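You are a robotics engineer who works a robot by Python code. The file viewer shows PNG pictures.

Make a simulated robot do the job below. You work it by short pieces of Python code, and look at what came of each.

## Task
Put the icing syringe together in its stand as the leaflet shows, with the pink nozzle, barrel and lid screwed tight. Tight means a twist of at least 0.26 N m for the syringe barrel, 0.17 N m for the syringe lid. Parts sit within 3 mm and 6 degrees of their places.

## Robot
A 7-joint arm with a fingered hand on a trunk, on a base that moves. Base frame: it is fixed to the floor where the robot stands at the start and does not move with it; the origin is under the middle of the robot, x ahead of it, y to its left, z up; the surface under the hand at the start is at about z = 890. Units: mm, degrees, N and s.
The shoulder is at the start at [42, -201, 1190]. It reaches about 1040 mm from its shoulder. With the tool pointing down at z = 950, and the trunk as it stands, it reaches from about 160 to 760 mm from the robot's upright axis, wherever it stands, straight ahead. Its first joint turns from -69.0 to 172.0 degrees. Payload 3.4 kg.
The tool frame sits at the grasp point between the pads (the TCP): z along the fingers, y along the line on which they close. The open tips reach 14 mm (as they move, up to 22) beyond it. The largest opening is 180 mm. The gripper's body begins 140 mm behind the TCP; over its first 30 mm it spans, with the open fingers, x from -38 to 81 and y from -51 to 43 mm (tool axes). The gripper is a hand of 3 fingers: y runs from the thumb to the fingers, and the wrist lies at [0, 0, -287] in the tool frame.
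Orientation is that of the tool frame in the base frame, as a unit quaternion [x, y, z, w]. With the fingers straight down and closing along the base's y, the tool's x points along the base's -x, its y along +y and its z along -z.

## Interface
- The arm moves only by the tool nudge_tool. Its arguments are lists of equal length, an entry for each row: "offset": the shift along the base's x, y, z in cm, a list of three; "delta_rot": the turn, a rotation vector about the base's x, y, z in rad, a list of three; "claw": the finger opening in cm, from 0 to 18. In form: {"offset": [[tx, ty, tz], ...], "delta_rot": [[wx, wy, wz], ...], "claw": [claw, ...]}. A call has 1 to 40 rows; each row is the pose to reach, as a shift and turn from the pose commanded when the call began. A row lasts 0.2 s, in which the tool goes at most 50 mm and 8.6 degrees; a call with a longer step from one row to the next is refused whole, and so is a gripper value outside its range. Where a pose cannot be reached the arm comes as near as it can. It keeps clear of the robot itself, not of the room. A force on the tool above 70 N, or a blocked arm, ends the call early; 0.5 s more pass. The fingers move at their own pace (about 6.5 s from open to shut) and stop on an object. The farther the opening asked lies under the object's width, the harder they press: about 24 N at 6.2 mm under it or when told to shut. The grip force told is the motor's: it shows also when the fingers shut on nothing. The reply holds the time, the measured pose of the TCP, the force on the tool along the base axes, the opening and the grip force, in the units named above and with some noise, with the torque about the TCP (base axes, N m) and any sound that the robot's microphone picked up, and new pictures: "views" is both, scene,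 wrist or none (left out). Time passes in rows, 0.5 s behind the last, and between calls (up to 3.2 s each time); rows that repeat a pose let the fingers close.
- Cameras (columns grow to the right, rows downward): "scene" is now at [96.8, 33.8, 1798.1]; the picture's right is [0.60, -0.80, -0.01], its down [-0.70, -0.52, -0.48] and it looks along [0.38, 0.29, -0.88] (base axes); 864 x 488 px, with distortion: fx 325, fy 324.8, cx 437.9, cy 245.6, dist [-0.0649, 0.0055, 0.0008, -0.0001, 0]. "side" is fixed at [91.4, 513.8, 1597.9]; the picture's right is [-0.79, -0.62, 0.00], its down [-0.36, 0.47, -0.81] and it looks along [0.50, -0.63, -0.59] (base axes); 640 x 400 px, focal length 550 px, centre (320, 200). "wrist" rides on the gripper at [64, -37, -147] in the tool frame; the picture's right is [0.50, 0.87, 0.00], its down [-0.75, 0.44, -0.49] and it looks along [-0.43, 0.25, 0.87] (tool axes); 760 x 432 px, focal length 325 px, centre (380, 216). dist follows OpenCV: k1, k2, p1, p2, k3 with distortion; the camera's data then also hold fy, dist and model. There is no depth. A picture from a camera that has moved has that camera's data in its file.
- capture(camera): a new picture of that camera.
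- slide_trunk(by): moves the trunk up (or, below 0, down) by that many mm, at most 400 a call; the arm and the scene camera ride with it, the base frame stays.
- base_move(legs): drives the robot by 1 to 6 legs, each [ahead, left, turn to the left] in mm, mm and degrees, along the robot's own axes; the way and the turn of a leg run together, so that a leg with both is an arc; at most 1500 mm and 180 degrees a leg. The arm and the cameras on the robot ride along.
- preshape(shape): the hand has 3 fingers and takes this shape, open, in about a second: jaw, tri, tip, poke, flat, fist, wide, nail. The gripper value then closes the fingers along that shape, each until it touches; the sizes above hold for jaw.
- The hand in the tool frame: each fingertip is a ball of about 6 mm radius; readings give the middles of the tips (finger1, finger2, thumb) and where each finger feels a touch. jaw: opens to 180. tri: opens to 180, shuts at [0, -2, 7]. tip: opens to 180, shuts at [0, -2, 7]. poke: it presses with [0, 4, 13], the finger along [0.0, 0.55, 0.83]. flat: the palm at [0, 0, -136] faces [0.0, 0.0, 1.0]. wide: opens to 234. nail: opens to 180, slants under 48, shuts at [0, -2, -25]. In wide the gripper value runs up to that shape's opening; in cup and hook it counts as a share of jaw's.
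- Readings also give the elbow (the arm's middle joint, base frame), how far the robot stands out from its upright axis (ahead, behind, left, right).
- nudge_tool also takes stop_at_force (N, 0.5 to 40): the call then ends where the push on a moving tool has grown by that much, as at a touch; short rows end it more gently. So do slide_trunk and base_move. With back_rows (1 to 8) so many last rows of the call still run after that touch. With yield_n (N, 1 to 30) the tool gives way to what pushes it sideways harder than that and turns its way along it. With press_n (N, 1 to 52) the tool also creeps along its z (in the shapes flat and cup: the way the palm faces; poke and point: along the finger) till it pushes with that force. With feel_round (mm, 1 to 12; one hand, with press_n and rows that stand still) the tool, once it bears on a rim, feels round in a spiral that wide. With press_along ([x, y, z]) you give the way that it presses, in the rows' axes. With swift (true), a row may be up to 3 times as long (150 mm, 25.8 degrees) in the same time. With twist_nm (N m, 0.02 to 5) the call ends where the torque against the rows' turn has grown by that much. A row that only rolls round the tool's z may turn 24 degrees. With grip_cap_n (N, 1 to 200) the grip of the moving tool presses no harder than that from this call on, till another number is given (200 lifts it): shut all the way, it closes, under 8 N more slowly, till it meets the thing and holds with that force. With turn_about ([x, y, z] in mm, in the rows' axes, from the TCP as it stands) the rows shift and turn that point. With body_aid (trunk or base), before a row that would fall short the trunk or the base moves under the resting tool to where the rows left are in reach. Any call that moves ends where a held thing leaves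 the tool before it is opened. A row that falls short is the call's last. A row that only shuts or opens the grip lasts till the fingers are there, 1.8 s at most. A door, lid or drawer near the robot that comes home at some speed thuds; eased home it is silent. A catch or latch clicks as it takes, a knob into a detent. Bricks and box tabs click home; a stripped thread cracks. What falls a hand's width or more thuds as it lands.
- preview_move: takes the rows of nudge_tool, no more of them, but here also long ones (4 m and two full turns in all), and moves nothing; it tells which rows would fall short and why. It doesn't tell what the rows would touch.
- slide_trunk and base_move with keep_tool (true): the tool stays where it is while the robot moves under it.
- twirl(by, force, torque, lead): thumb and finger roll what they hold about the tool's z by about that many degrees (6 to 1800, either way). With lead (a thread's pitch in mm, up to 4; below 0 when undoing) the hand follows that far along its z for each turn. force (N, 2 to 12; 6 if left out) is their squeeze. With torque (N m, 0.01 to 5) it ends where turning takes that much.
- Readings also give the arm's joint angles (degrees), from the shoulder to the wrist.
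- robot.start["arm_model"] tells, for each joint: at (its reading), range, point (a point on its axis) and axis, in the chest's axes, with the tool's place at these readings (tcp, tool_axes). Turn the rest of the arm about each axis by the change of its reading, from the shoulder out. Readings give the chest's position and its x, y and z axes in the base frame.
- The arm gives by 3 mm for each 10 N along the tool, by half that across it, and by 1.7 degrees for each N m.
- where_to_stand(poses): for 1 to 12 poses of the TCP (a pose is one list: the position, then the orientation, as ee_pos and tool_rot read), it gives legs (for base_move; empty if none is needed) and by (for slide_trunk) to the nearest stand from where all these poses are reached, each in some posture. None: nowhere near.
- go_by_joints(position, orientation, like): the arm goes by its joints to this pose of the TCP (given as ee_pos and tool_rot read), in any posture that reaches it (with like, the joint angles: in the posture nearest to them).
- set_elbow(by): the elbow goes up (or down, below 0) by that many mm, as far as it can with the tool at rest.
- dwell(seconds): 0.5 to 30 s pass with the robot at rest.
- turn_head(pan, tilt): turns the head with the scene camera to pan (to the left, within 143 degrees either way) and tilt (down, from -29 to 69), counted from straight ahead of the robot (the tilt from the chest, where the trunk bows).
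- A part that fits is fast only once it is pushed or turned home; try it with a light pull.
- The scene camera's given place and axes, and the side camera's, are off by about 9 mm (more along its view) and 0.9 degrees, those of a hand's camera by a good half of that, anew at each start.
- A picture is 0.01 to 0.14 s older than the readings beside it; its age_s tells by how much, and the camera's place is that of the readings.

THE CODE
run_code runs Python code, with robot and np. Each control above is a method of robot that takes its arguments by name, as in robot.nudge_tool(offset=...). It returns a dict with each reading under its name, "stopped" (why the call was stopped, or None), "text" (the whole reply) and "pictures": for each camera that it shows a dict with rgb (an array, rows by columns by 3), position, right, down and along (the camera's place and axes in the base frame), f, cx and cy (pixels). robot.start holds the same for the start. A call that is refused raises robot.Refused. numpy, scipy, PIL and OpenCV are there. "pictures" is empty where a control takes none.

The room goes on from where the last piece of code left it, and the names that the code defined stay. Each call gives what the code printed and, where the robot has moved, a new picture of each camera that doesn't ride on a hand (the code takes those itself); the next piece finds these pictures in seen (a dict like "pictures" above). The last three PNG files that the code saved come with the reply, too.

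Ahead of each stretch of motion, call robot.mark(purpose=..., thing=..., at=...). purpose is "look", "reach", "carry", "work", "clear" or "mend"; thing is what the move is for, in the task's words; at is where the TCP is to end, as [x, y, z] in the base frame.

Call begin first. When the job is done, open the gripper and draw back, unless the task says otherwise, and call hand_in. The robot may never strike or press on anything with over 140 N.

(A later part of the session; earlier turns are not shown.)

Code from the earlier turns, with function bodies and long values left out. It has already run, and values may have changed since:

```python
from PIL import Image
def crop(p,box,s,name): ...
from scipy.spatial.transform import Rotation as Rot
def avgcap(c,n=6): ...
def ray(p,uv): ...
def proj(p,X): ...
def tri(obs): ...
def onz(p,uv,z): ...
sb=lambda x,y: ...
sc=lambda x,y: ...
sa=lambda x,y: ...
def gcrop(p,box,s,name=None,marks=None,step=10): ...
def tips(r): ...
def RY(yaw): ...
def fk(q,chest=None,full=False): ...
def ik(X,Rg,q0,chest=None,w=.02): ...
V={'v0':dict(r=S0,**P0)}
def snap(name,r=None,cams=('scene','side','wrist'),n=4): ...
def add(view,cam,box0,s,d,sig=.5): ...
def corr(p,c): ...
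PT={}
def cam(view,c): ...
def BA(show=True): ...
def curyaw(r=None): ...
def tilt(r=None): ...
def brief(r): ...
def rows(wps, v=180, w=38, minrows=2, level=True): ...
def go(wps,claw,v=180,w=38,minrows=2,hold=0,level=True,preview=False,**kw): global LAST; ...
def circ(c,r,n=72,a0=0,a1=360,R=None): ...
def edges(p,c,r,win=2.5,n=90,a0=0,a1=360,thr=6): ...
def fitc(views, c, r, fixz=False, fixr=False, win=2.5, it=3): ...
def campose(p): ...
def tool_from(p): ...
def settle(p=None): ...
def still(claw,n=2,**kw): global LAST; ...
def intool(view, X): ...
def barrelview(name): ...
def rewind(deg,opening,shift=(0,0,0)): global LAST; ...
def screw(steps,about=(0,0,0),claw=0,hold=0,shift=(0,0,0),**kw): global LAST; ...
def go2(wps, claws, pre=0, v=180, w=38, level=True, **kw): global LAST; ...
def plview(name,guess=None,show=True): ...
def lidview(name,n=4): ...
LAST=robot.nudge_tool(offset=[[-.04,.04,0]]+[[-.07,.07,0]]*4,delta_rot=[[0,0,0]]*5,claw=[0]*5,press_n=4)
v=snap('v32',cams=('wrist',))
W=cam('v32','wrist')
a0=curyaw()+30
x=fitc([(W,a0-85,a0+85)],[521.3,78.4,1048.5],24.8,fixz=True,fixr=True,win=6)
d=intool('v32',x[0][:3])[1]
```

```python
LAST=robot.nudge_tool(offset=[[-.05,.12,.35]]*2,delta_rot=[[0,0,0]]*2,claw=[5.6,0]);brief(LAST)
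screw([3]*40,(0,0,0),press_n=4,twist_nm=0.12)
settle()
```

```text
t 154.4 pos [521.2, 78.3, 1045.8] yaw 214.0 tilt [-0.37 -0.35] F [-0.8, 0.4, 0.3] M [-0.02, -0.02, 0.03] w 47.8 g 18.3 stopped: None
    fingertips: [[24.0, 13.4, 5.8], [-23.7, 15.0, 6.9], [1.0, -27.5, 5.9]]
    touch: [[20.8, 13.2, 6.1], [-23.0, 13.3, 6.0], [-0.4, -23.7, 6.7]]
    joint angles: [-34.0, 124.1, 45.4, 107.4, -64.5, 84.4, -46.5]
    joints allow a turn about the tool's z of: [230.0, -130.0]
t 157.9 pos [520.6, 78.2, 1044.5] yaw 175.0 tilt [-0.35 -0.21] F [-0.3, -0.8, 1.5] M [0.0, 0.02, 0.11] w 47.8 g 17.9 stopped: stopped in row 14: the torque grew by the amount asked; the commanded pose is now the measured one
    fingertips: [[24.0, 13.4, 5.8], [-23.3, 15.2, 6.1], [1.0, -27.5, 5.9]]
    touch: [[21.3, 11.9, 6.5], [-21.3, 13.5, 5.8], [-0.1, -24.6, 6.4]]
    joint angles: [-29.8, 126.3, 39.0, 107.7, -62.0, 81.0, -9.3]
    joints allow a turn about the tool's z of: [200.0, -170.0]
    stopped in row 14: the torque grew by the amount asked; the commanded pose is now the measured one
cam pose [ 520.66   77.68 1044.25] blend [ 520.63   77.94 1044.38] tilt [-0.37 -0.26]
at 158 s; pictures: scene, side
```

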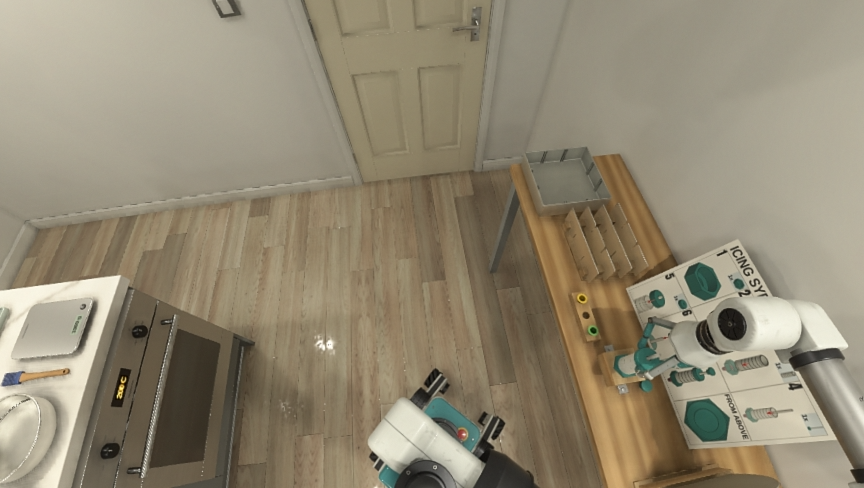

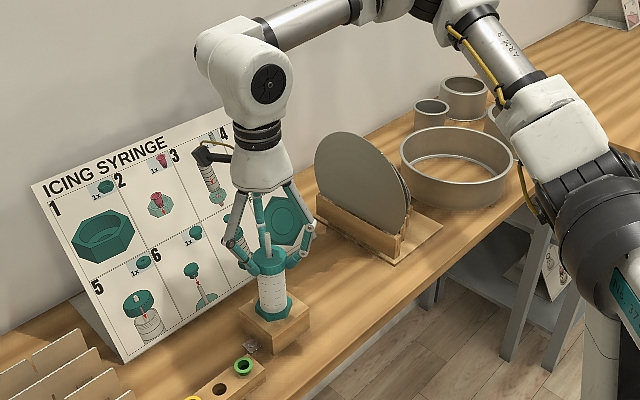

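```python
screw([1]*14,(0,0,0),twist_nm=0.14)
settle()
```

```text
t 162.6 pos [520.6, 78.0, 1044.5] yaw 165.2 tilt [-0.51 -0.4 ] F [0.6, 0.0, 1.4] M [-0.04, -0.02, 0.23] w 48.4 g 17.8 stopped: stopped in row 11: the torque grew by the amount asked; the commanded pose is now the measured one
    fingertips: [[23.4, 14.3, 6.2], [-24.7, 14.2, 5.5], [1.0, -27.5, 5.9]]
    touch: [[20.6, 13.3, 6.9], [-21.6, 12.4, 6.4], [0.1, -25.1, 6.2]]
    joint angles: [-28.7, 127.2, 37.3, 107.7, -61.0, 80.2, -0.1]
    joints allow a turn about the tool's z of: [190.0, -170.0]
    stopped in row 11: the torque grew by the amount asked; the commanded pose is now the measured one
cam pose [ 520.79   77.74 1044.06] blend [ 520.69   77.87 1044.28] tilt [-0.56 -0.44]
at 163 s; pictures: scene, side
```

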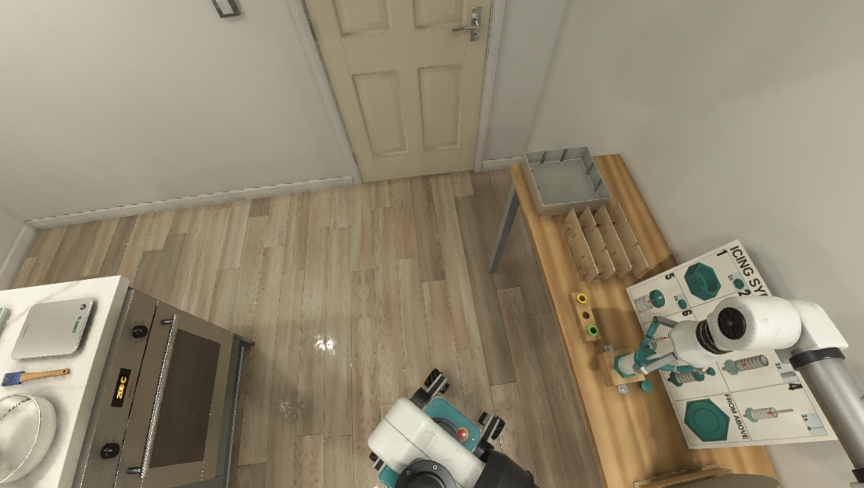

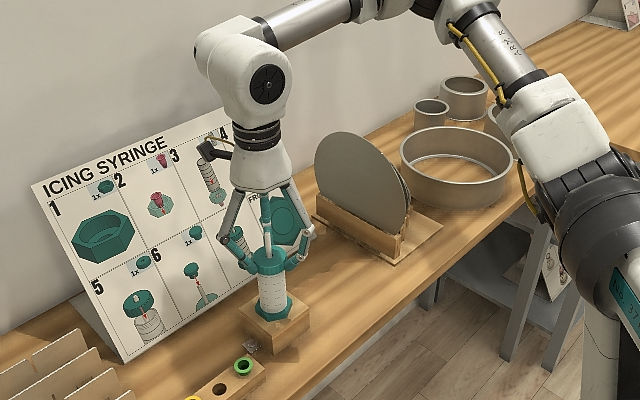

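```python
for i in range(2):
    r=robot.dwell(seconds=0.5);print(r['moment'],[l for l in r['text'].split('\n') if 'mean' in l])
ims=[]
for k in ['v3','v7','v12','v8','v22','v29']:
    W=cam(k,'wrist');u=proj(W,PT['knob']).round().astype(int);u=np.clip(u,[50,50],[710,382])
    ims.append(gcrop(V[k]['wrist'],(u[0]-50,u[1]-50,u[0]+50,u[1]+50),5,None,[proj(W,circ([569.5,18.5,910],14,24))],step=20))
Image.fromarray(np.vstack([np.hstack(ims[:3]),np.hstack(ims[3:])])).save('a.png')
gcrop(V['v8']['wrist'],(620,90,760,230),7,'b.png',step=20)
print(fitc([cam(k,'wrist') for k in ['v1','v2','v7','v8','v22']]+[cam('v1','scene'),cam('v0','scene')],[569.5,18.5,910],14))
```

```text
[-0.09, -0.01, 0.24] ['mean force: [1.13, -0.7, 0.79]']
[-0.12, -0.01, 0.22] ['mean force: [0.79, -0.25, 1.1]']
(array([569.49,  18.91, 911.12,  14.28]), 0.26, [90, 83, 72, 66, 78, 89, 89])
at 164 s; pictures: scene, side, a.png, b.png
```

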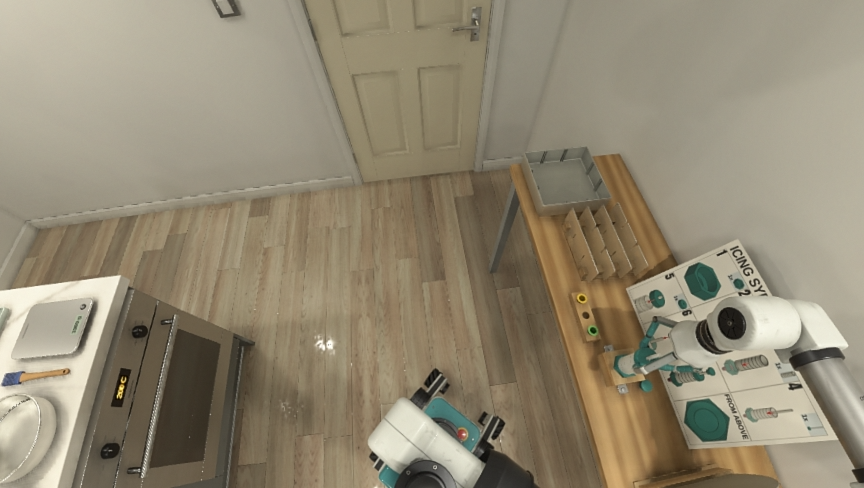

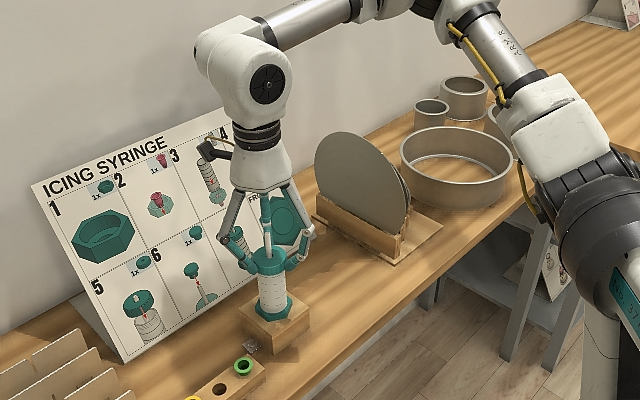

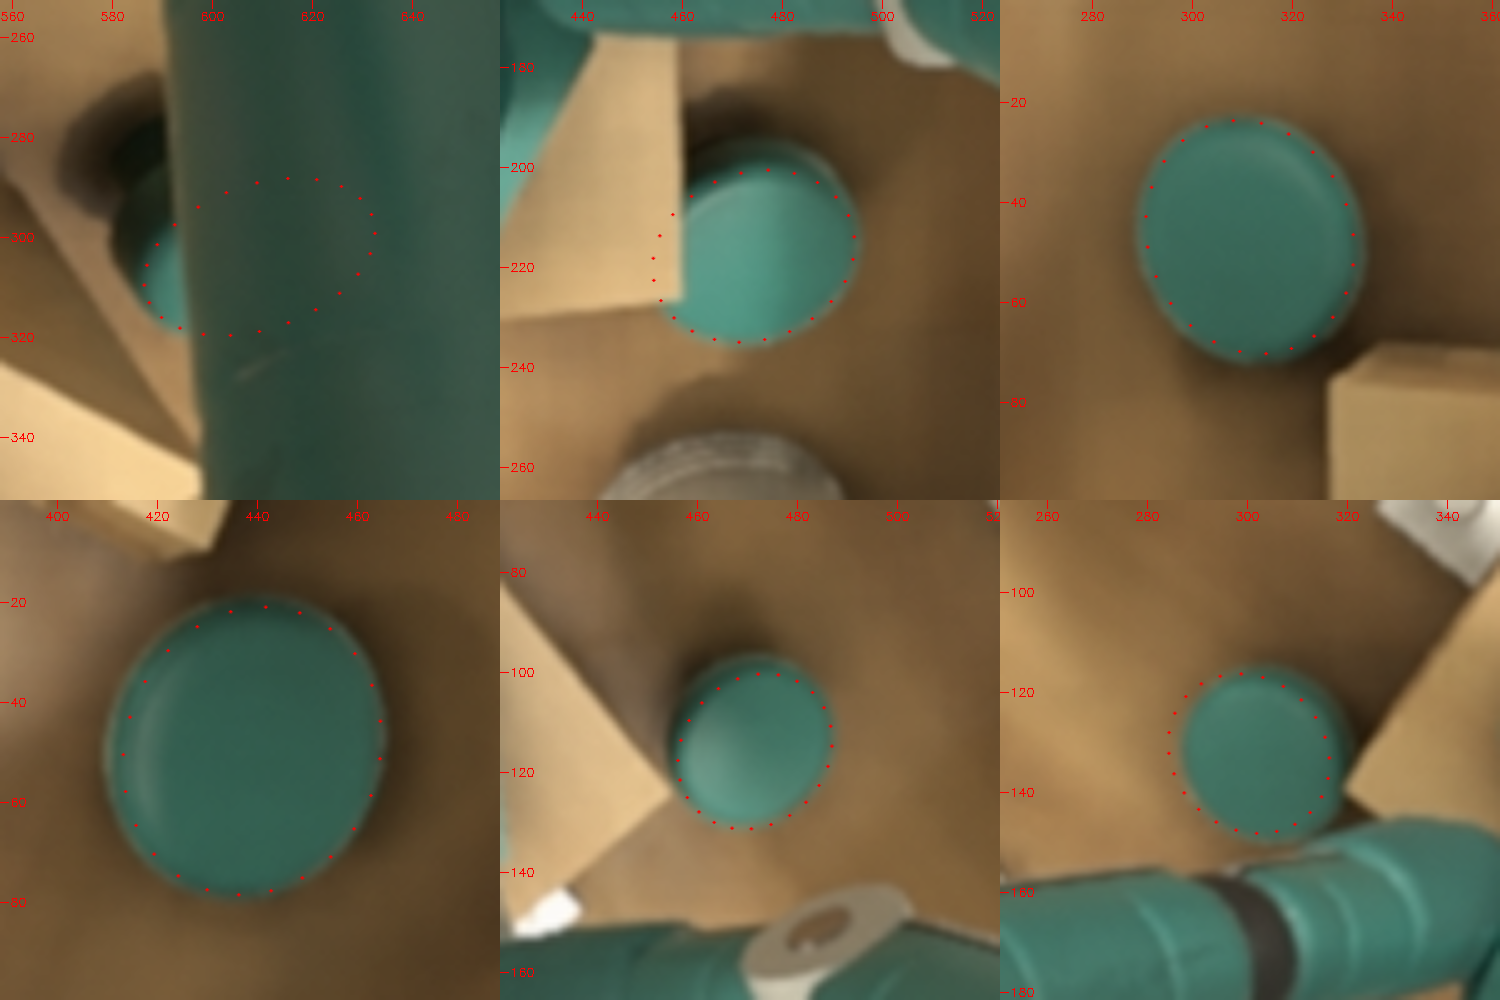

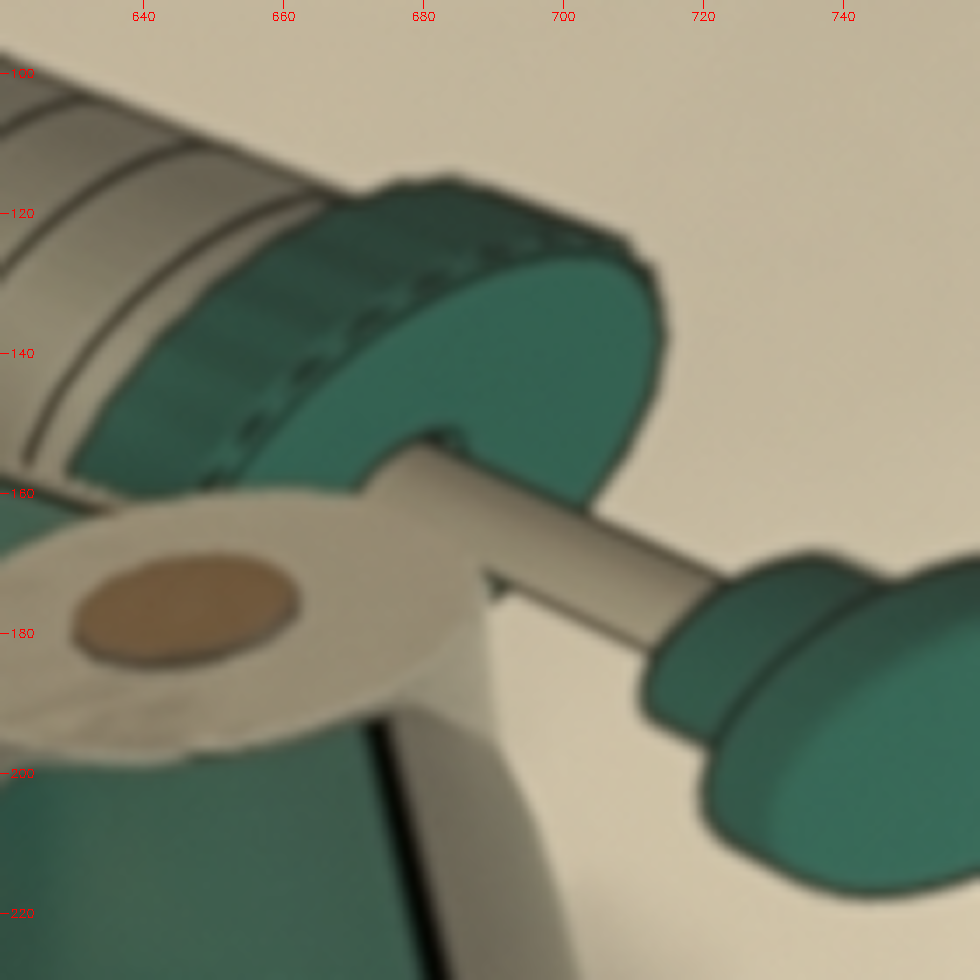

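```python
robot.mark(purpose="clear",thing="syringe lid",at=[521,78,1120])
still(62,1)
snap('v33')
robot.mark(purpose="reach",thing="knob",at=[569.5,18.9,913.5])
path=[(522,77,1112,163),(548,46,1126,161),(571,17,1070,158),(570,18,1000,158),(569.7,18.5,948,158)]
go2(path,lambda i,p:62 if p[1]>40 else 44,v=150)
settle()
v=snap('v34')
W=cam('v34','wrist');SD=cam('v34','side');SC=cam('v34','scene')
K=np.array([569.5,18.9,909.5])
gcrop(v['wrist'],(0,0,760,432),2,'c.png',[proj(W,PT[n]) for n in PT],step=50)
ims=[]
for k in ['v3','v7','v34']:
    W=cam(k,'wrist');u=proj(W,K).round().astype(int)
    ims.append(gcrop(V[k]['wrist'],(u[0]-45,u[1]-45,u[0]+35,u[1]+35),7,None,[proj(W,circ(K,15,24)),proj(W,circ(K-[0,0,6.5],15,24)),proj(W,circ([*K[:2],888],8,12))],step=20))
Image.fromarray(np.hstack(ims)).save('a.png')
gcrop(v['side'],(205,150,365,330),6,'b.png',[proj(SD,tips(LAST))])
```

```text
t 165.0 pos [520.1, 78.3, 1044.3] yaw 164.8 tilt [-0.61 -0.27] F [0.3, -0.5, 0.0] M [0.02, 0.01, 0.02] w 62.3 g 0.0 stopped: None
    mean force: [0.44, -0.23, 0.39]
    fingertips: [[33.5, 18.9, 6.9], [-32.0, 17.9, 7.0], [0.5, -37.5, 6.8]]
    joint angles: [-28.6, 127.1, 37.3, 107.7, -61.0, 80.1, 0.3]
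    joints allow a turn about the tool's z of: [190.0, -170.0]
t 167.7 pos [570.5, 18.2, 948.4] yaw 158.3 tilt [0.02 0.11] F [-0.1, 0.3, 0.6] M [-0.01, -0.01, -0.02] w 44.3 g 0.0 stopped: None
    fingertips: [[25.1, 13.3, 8.7], [-25.0, 14.1, 7.2], [-0.5, -28.2, 6.8]]
    joint angles: [-31.9, 117.3, 29.2, 107.7, -72.1, 74.3, 0.1]
    joints allow a turn about the tool's z of: [190.0, -170.0]
cam pose [570.59  18.69 948.31] blend [570.55  18.44 948.36] tilt [-0.02  0.02]
at 168 s; pictures: scene, side, c.png, a.png, b.png
```

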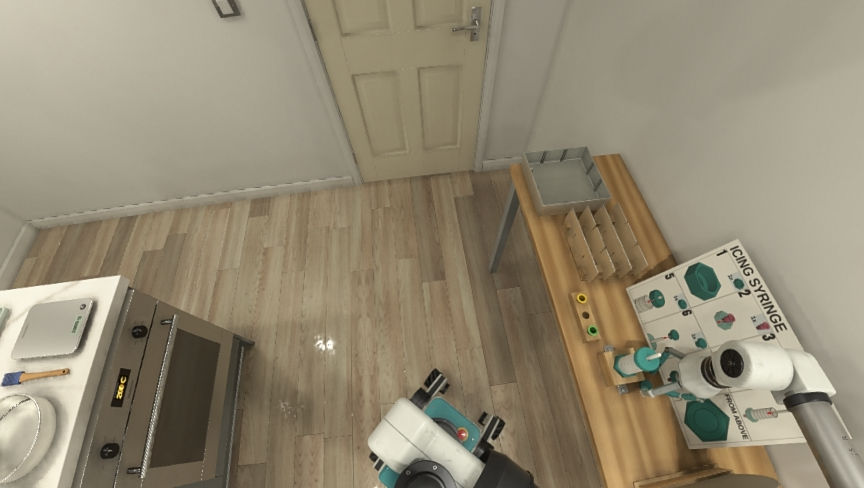

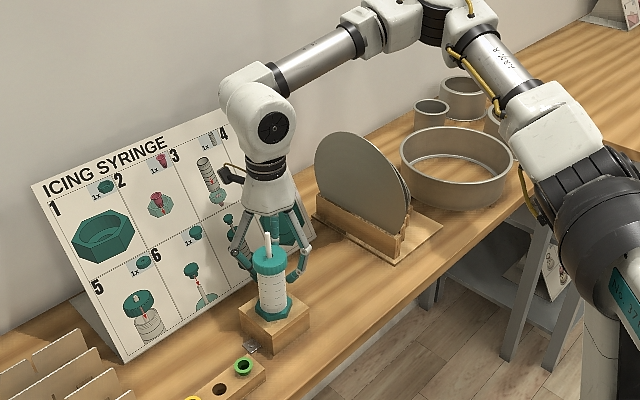

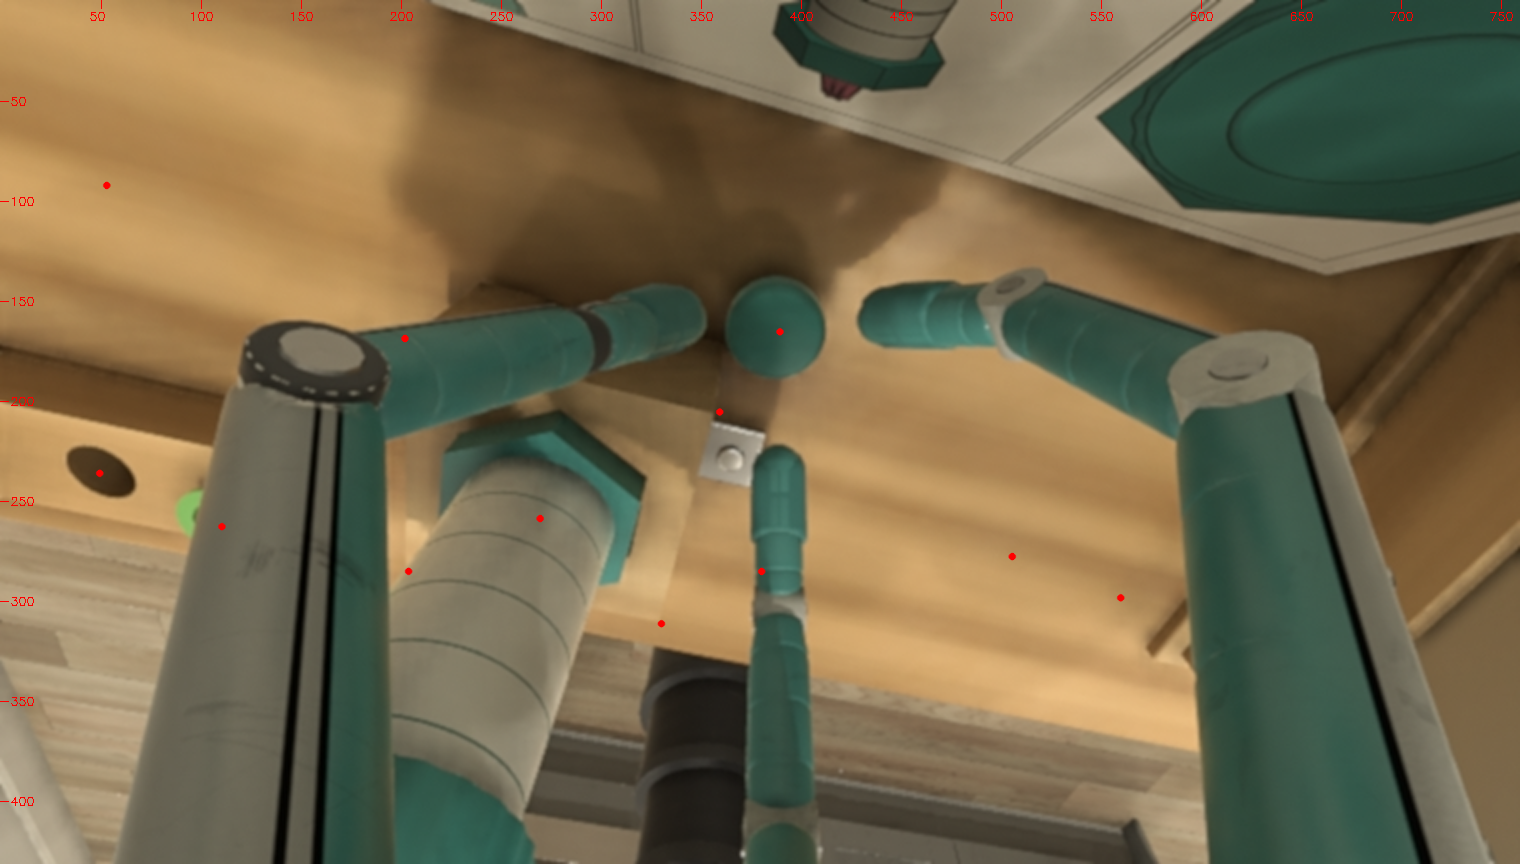

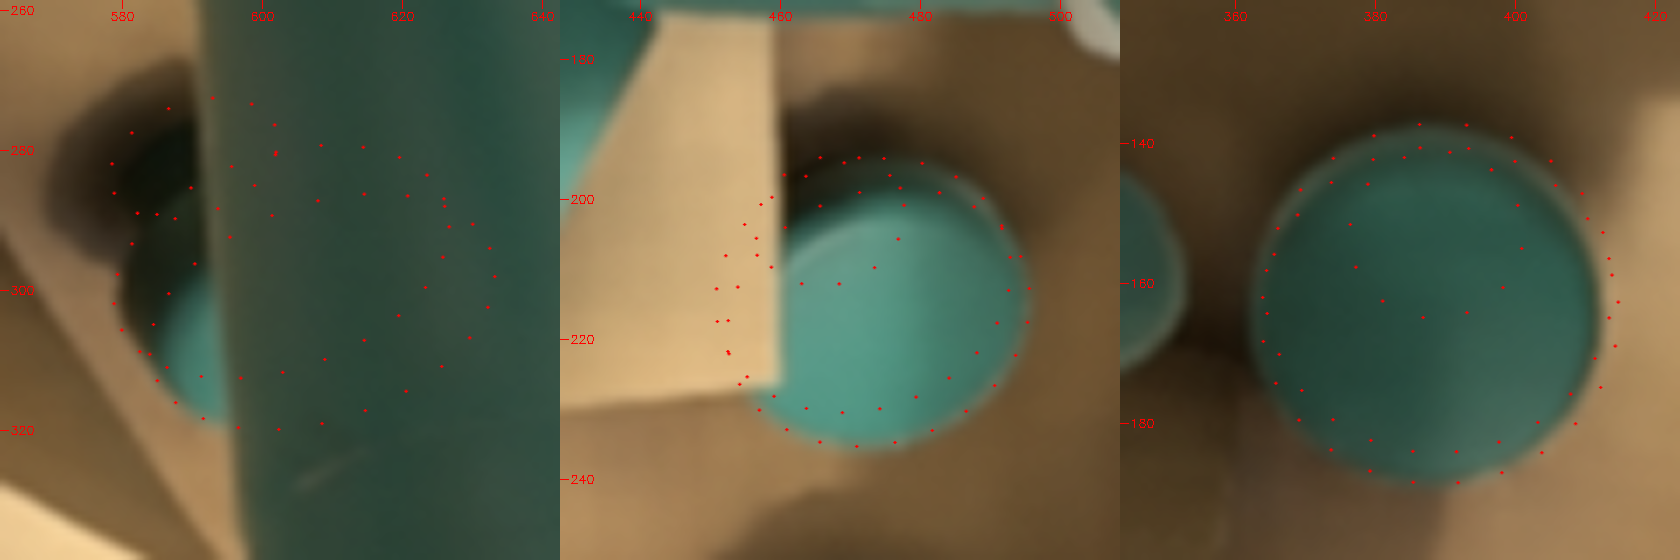

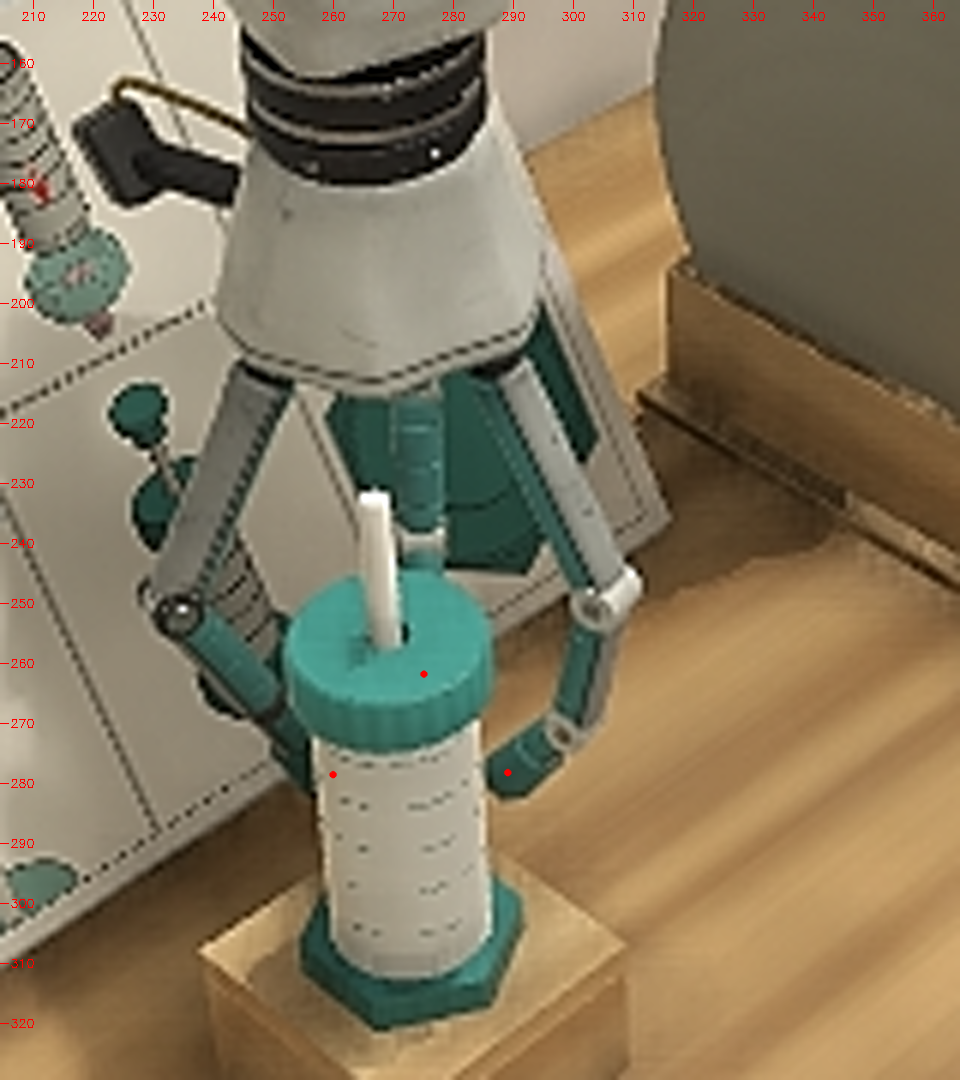

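```python
go([(569.9,19.1,940,158.3),(569.9,19.1,913.3,158.3)],40,v=30,stop_at_force=4,level=False)
settle()
v=snap('v35')
W=cam('v35','wrist');SD=cam('v35','side')
K=np.array([569.4,19.4,909.5])
gcrop(v['wrist'],(290,110,490,280),6,'a.png',[proj(W,circ(K,15,24)),proj(W,circ(K-[0,0,6.5],15,24)),proj(W,PT['st4']),proj(W,tips(LAST))],step=20)
gcrop(v['side'],(205,170,365,330),6,'b.png',[proj(SD,tips(LAST))])
```

```text
t 169.8 pos [570.4, 20.7, 912.8] yaw 158.3 tilt [0.02 0.11] F [0.0, 0.6, 0.1] M [0.01, -0.02, 0.03] w 40.4 g 0.0 stopped: None
    fingertips: [[23.5, 13.6, 6.8], [-22.4, 12.7, 7.2], [0.3, -27.6, 7.1]]
    joint angles: [-35.4, 117.8, 27.9, 108.3, -74.0, 69.8, 1.1]
    joints allow a turn about the tool's z of: [190.0, -170.0]
cam pose [569.33  18.87 913.66] blend [569.87  19.78 913.23] tilt [0. 0.]
at 170 s; pictures: scene, side, a.png, b.png
```

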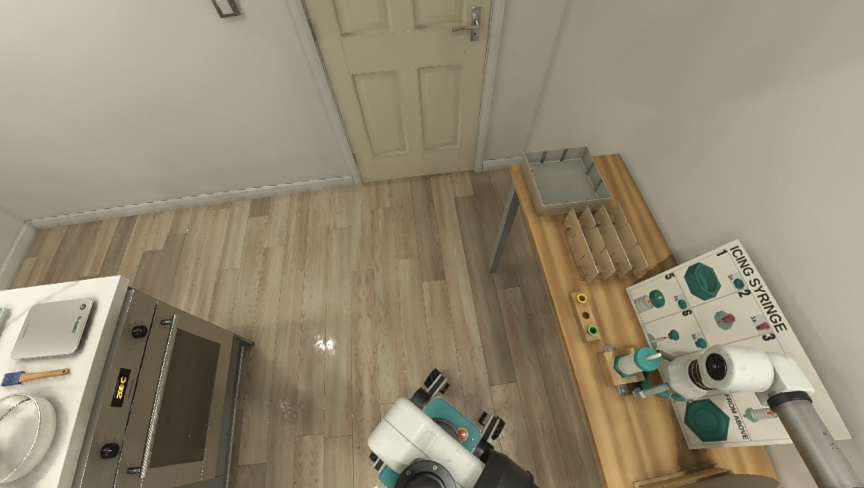

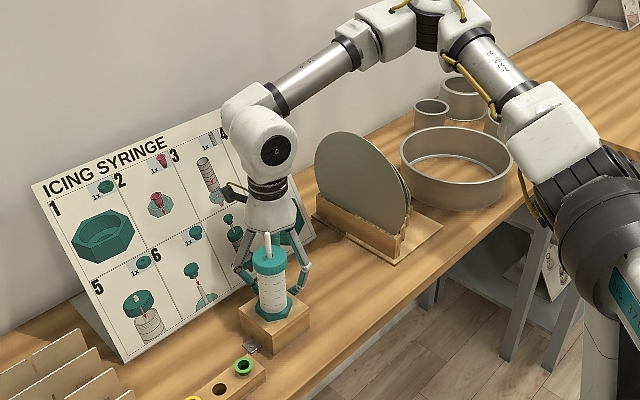

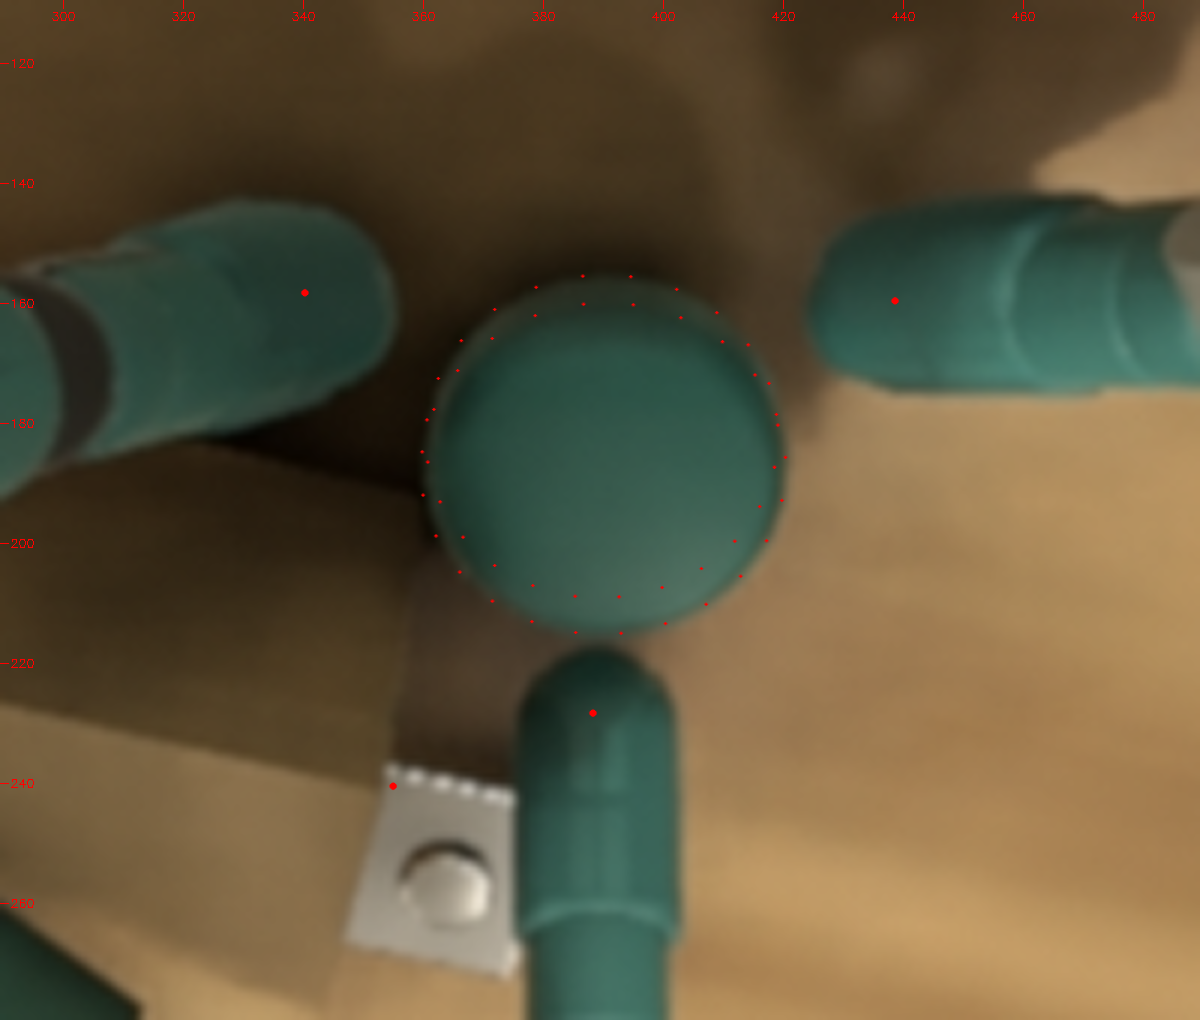

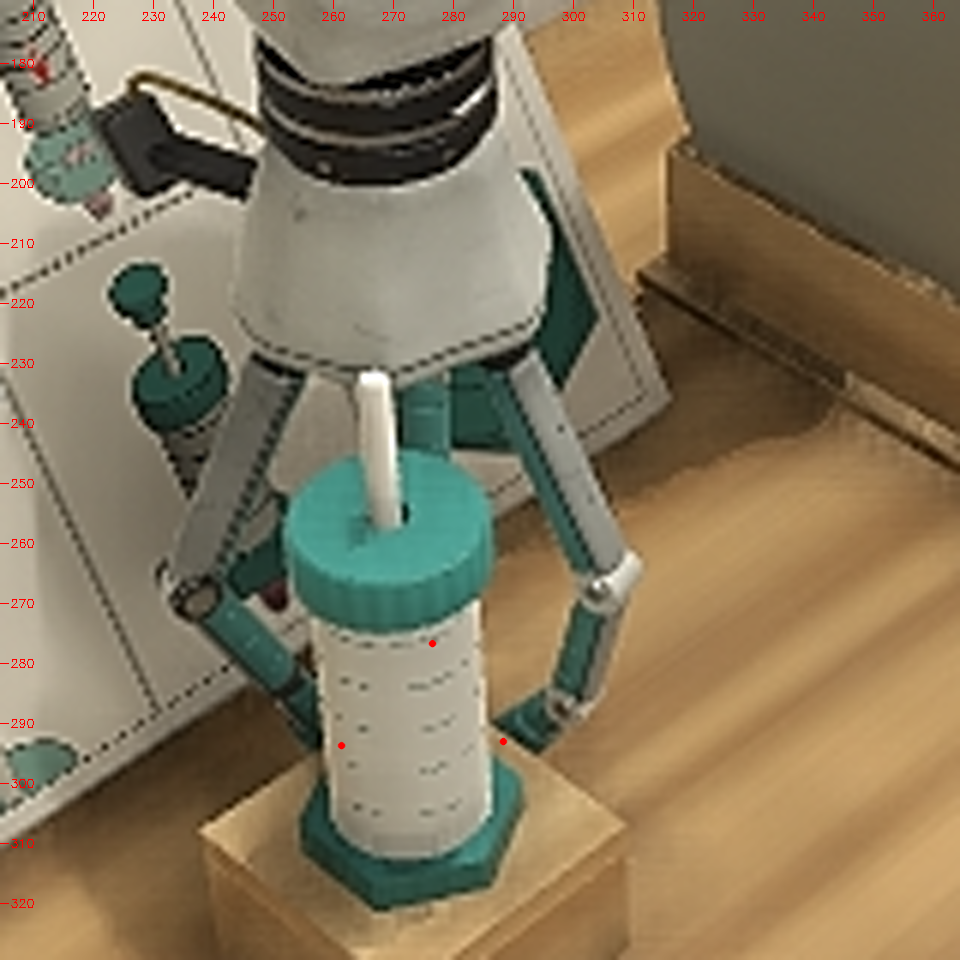

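```python
still(0,1,grip_cap_n=16)
settle()
v=snap('v36')
W=cam('v36','wrist')
gcrop(v['wrist'],(290,110,490,280),6,'a.png',[proj(W,circ(K,15,24)),proj(W,circ(K-[0,0,6.5],15,24)),proj(W,PT['st4']),proj(W,tips(LAST))],step=20)
```

```text
t 171.2 pos [570.3, 20.7, 912.6] yaw 158.3 tilt [0.02 0.11] F [-0.8, -0.5, 0.0] M [0.02, -0.01, 0.04] w 27.0 g 16.3 stopped: None
    mean force: [-0.13, -0.1, -0.04]
    fingertips: [[15.1, 9.0, 6.5], [-15.0, 8.9, 6.4], [-0.8, -18.9, 6.8]]
    touch: [[11.1, 6.9, 7.1], [-12.4, 6.9, 7.4], [0.2, -15.5, 7.0]]
    joint angles: [-35.4, 117.8, 27.9, 108.3, -74.0, 69.8, 1.1]
    joints allow a turn about the tool's z of: [190.0, -170.0]
cam pose [569.33  18.8  913.56] blend [569.81  19.75 913.08] tilt [0.   0.01]
at 171 s; pictures: scene, side, a.png
```

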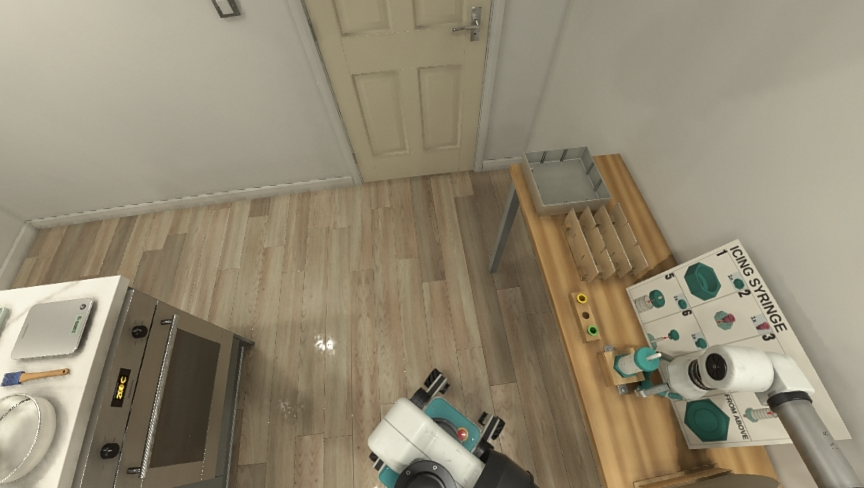

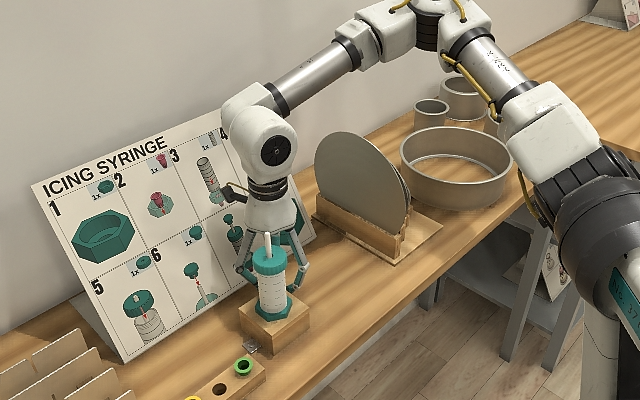

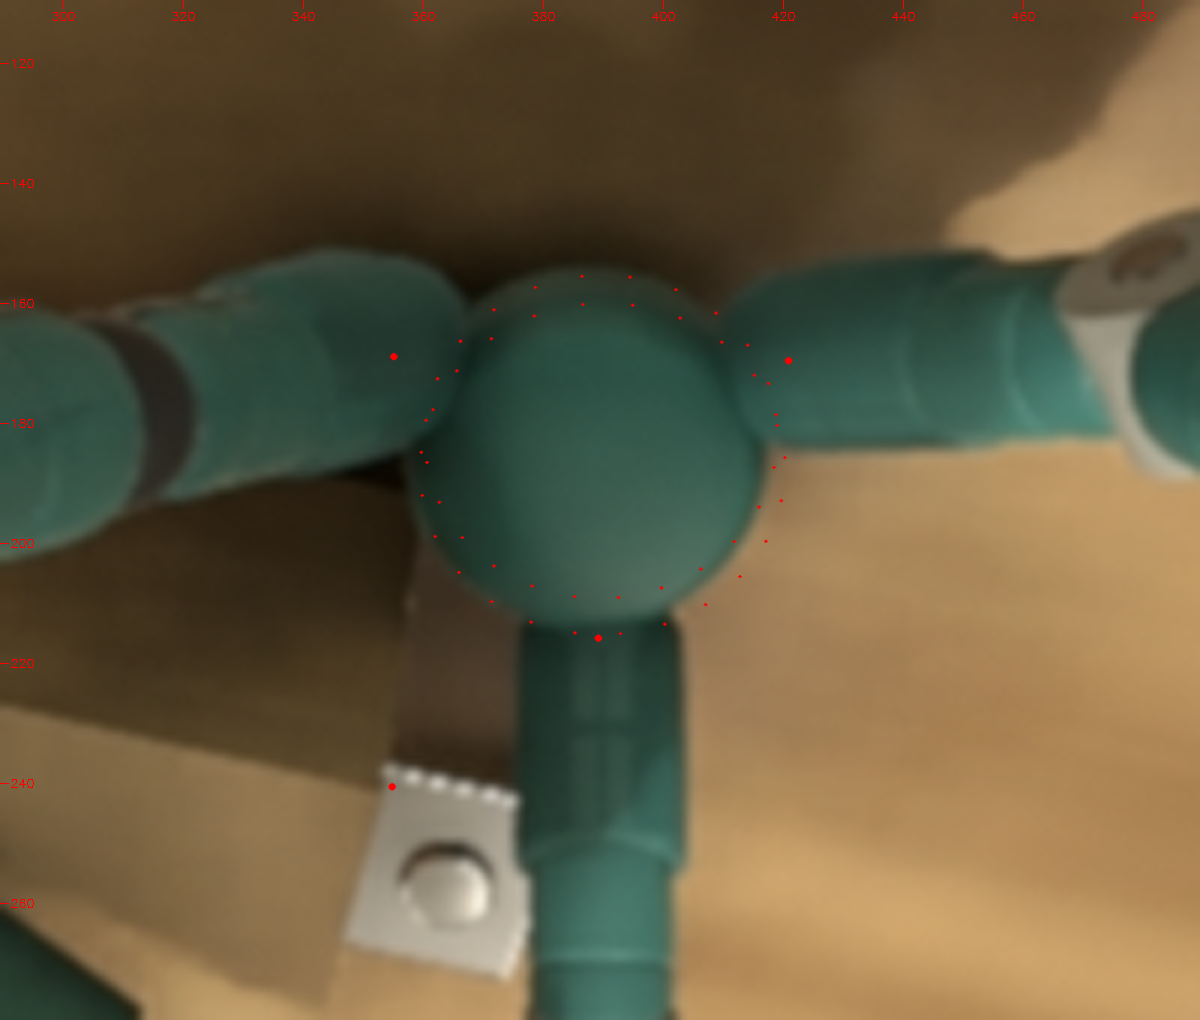

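```python
KG=RY(158.3).inv().apply([0.7,2.1,-4.0]);print(KG)
d=RY(185).apply(KG)
robot.mark(purpose="carry",thing="knob",at=[521.2,76.5,1106])
go([(574,15,955,158.3),(573,16,1060,160),(556,36,1128,171),(535,60,1138,180),(521-d[0],78.6-d[1],1125,185)],0,v=130)
settle()
def knobview(name):
    v=snap(name,n=6);W=cam(name,'wrist');SD=cam(name,'side');SC=cam(name,'scene');t,R=tool_from(v['wrist'])
    X=t+R.apply(KG);print('knob',X)
    gcrop(v['wrist'],(300,50,480,240),6,'a.png',[proj(W,circ(X,15,24)),proj(W,circ(X-[0,0,6.5],15,24)),proj(W,circ([521,78.4,1048],24.8,36))]+[proj(W,PT[n]) for n in PT if n[:2]=='st'],step=20)
    ax=np.array([[521,78.5,z] for z in range(1050,1135,10)])
    gcrop(v['side'],(240,195,300,275),13,'b.png',[proj(SD,ax)])
    gcrop(v['scene'],(625,325,695,380),14,'c.png',[proj(SC,ax)])
knobview('v37')
```

```text
[-0.13 -2.21  4.  ]
t 174.1 pos [521.6, 76.4, 1124.3] yaw 184.7 tilt [ 0.12 -0.11] F [0.9, -0.2, -0.6] M [0.0, 0.01, 0.0] w 27.4 g 16.1 stopped: None
    fingertips: [[14.3, 7.5, 6.0], [-15.4, 8.4, 7.2], [-0.8, -18.9, 6.8]]
    touch: [[12.3, 5.3, 7.5], [-12.4, 5.7, 6.8], [0.3, -16.0, 7.1]]
    joint angles: [-23.7, 128.4, 41.4, 102.5, -56.5, 89.3, -21.8]
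    joints allow a turn about the tool's z of: [210.0, -150.0]
cam pose [ 520.45   76.04 1124.41] blend [ 521.02   76.22 1124.36] tilt [ 0.14 -0.23]
knob [ 520.15   78.21 1120.4 ]
at 174 s; pictures: scene, side, a.png, b.png, c.png
```

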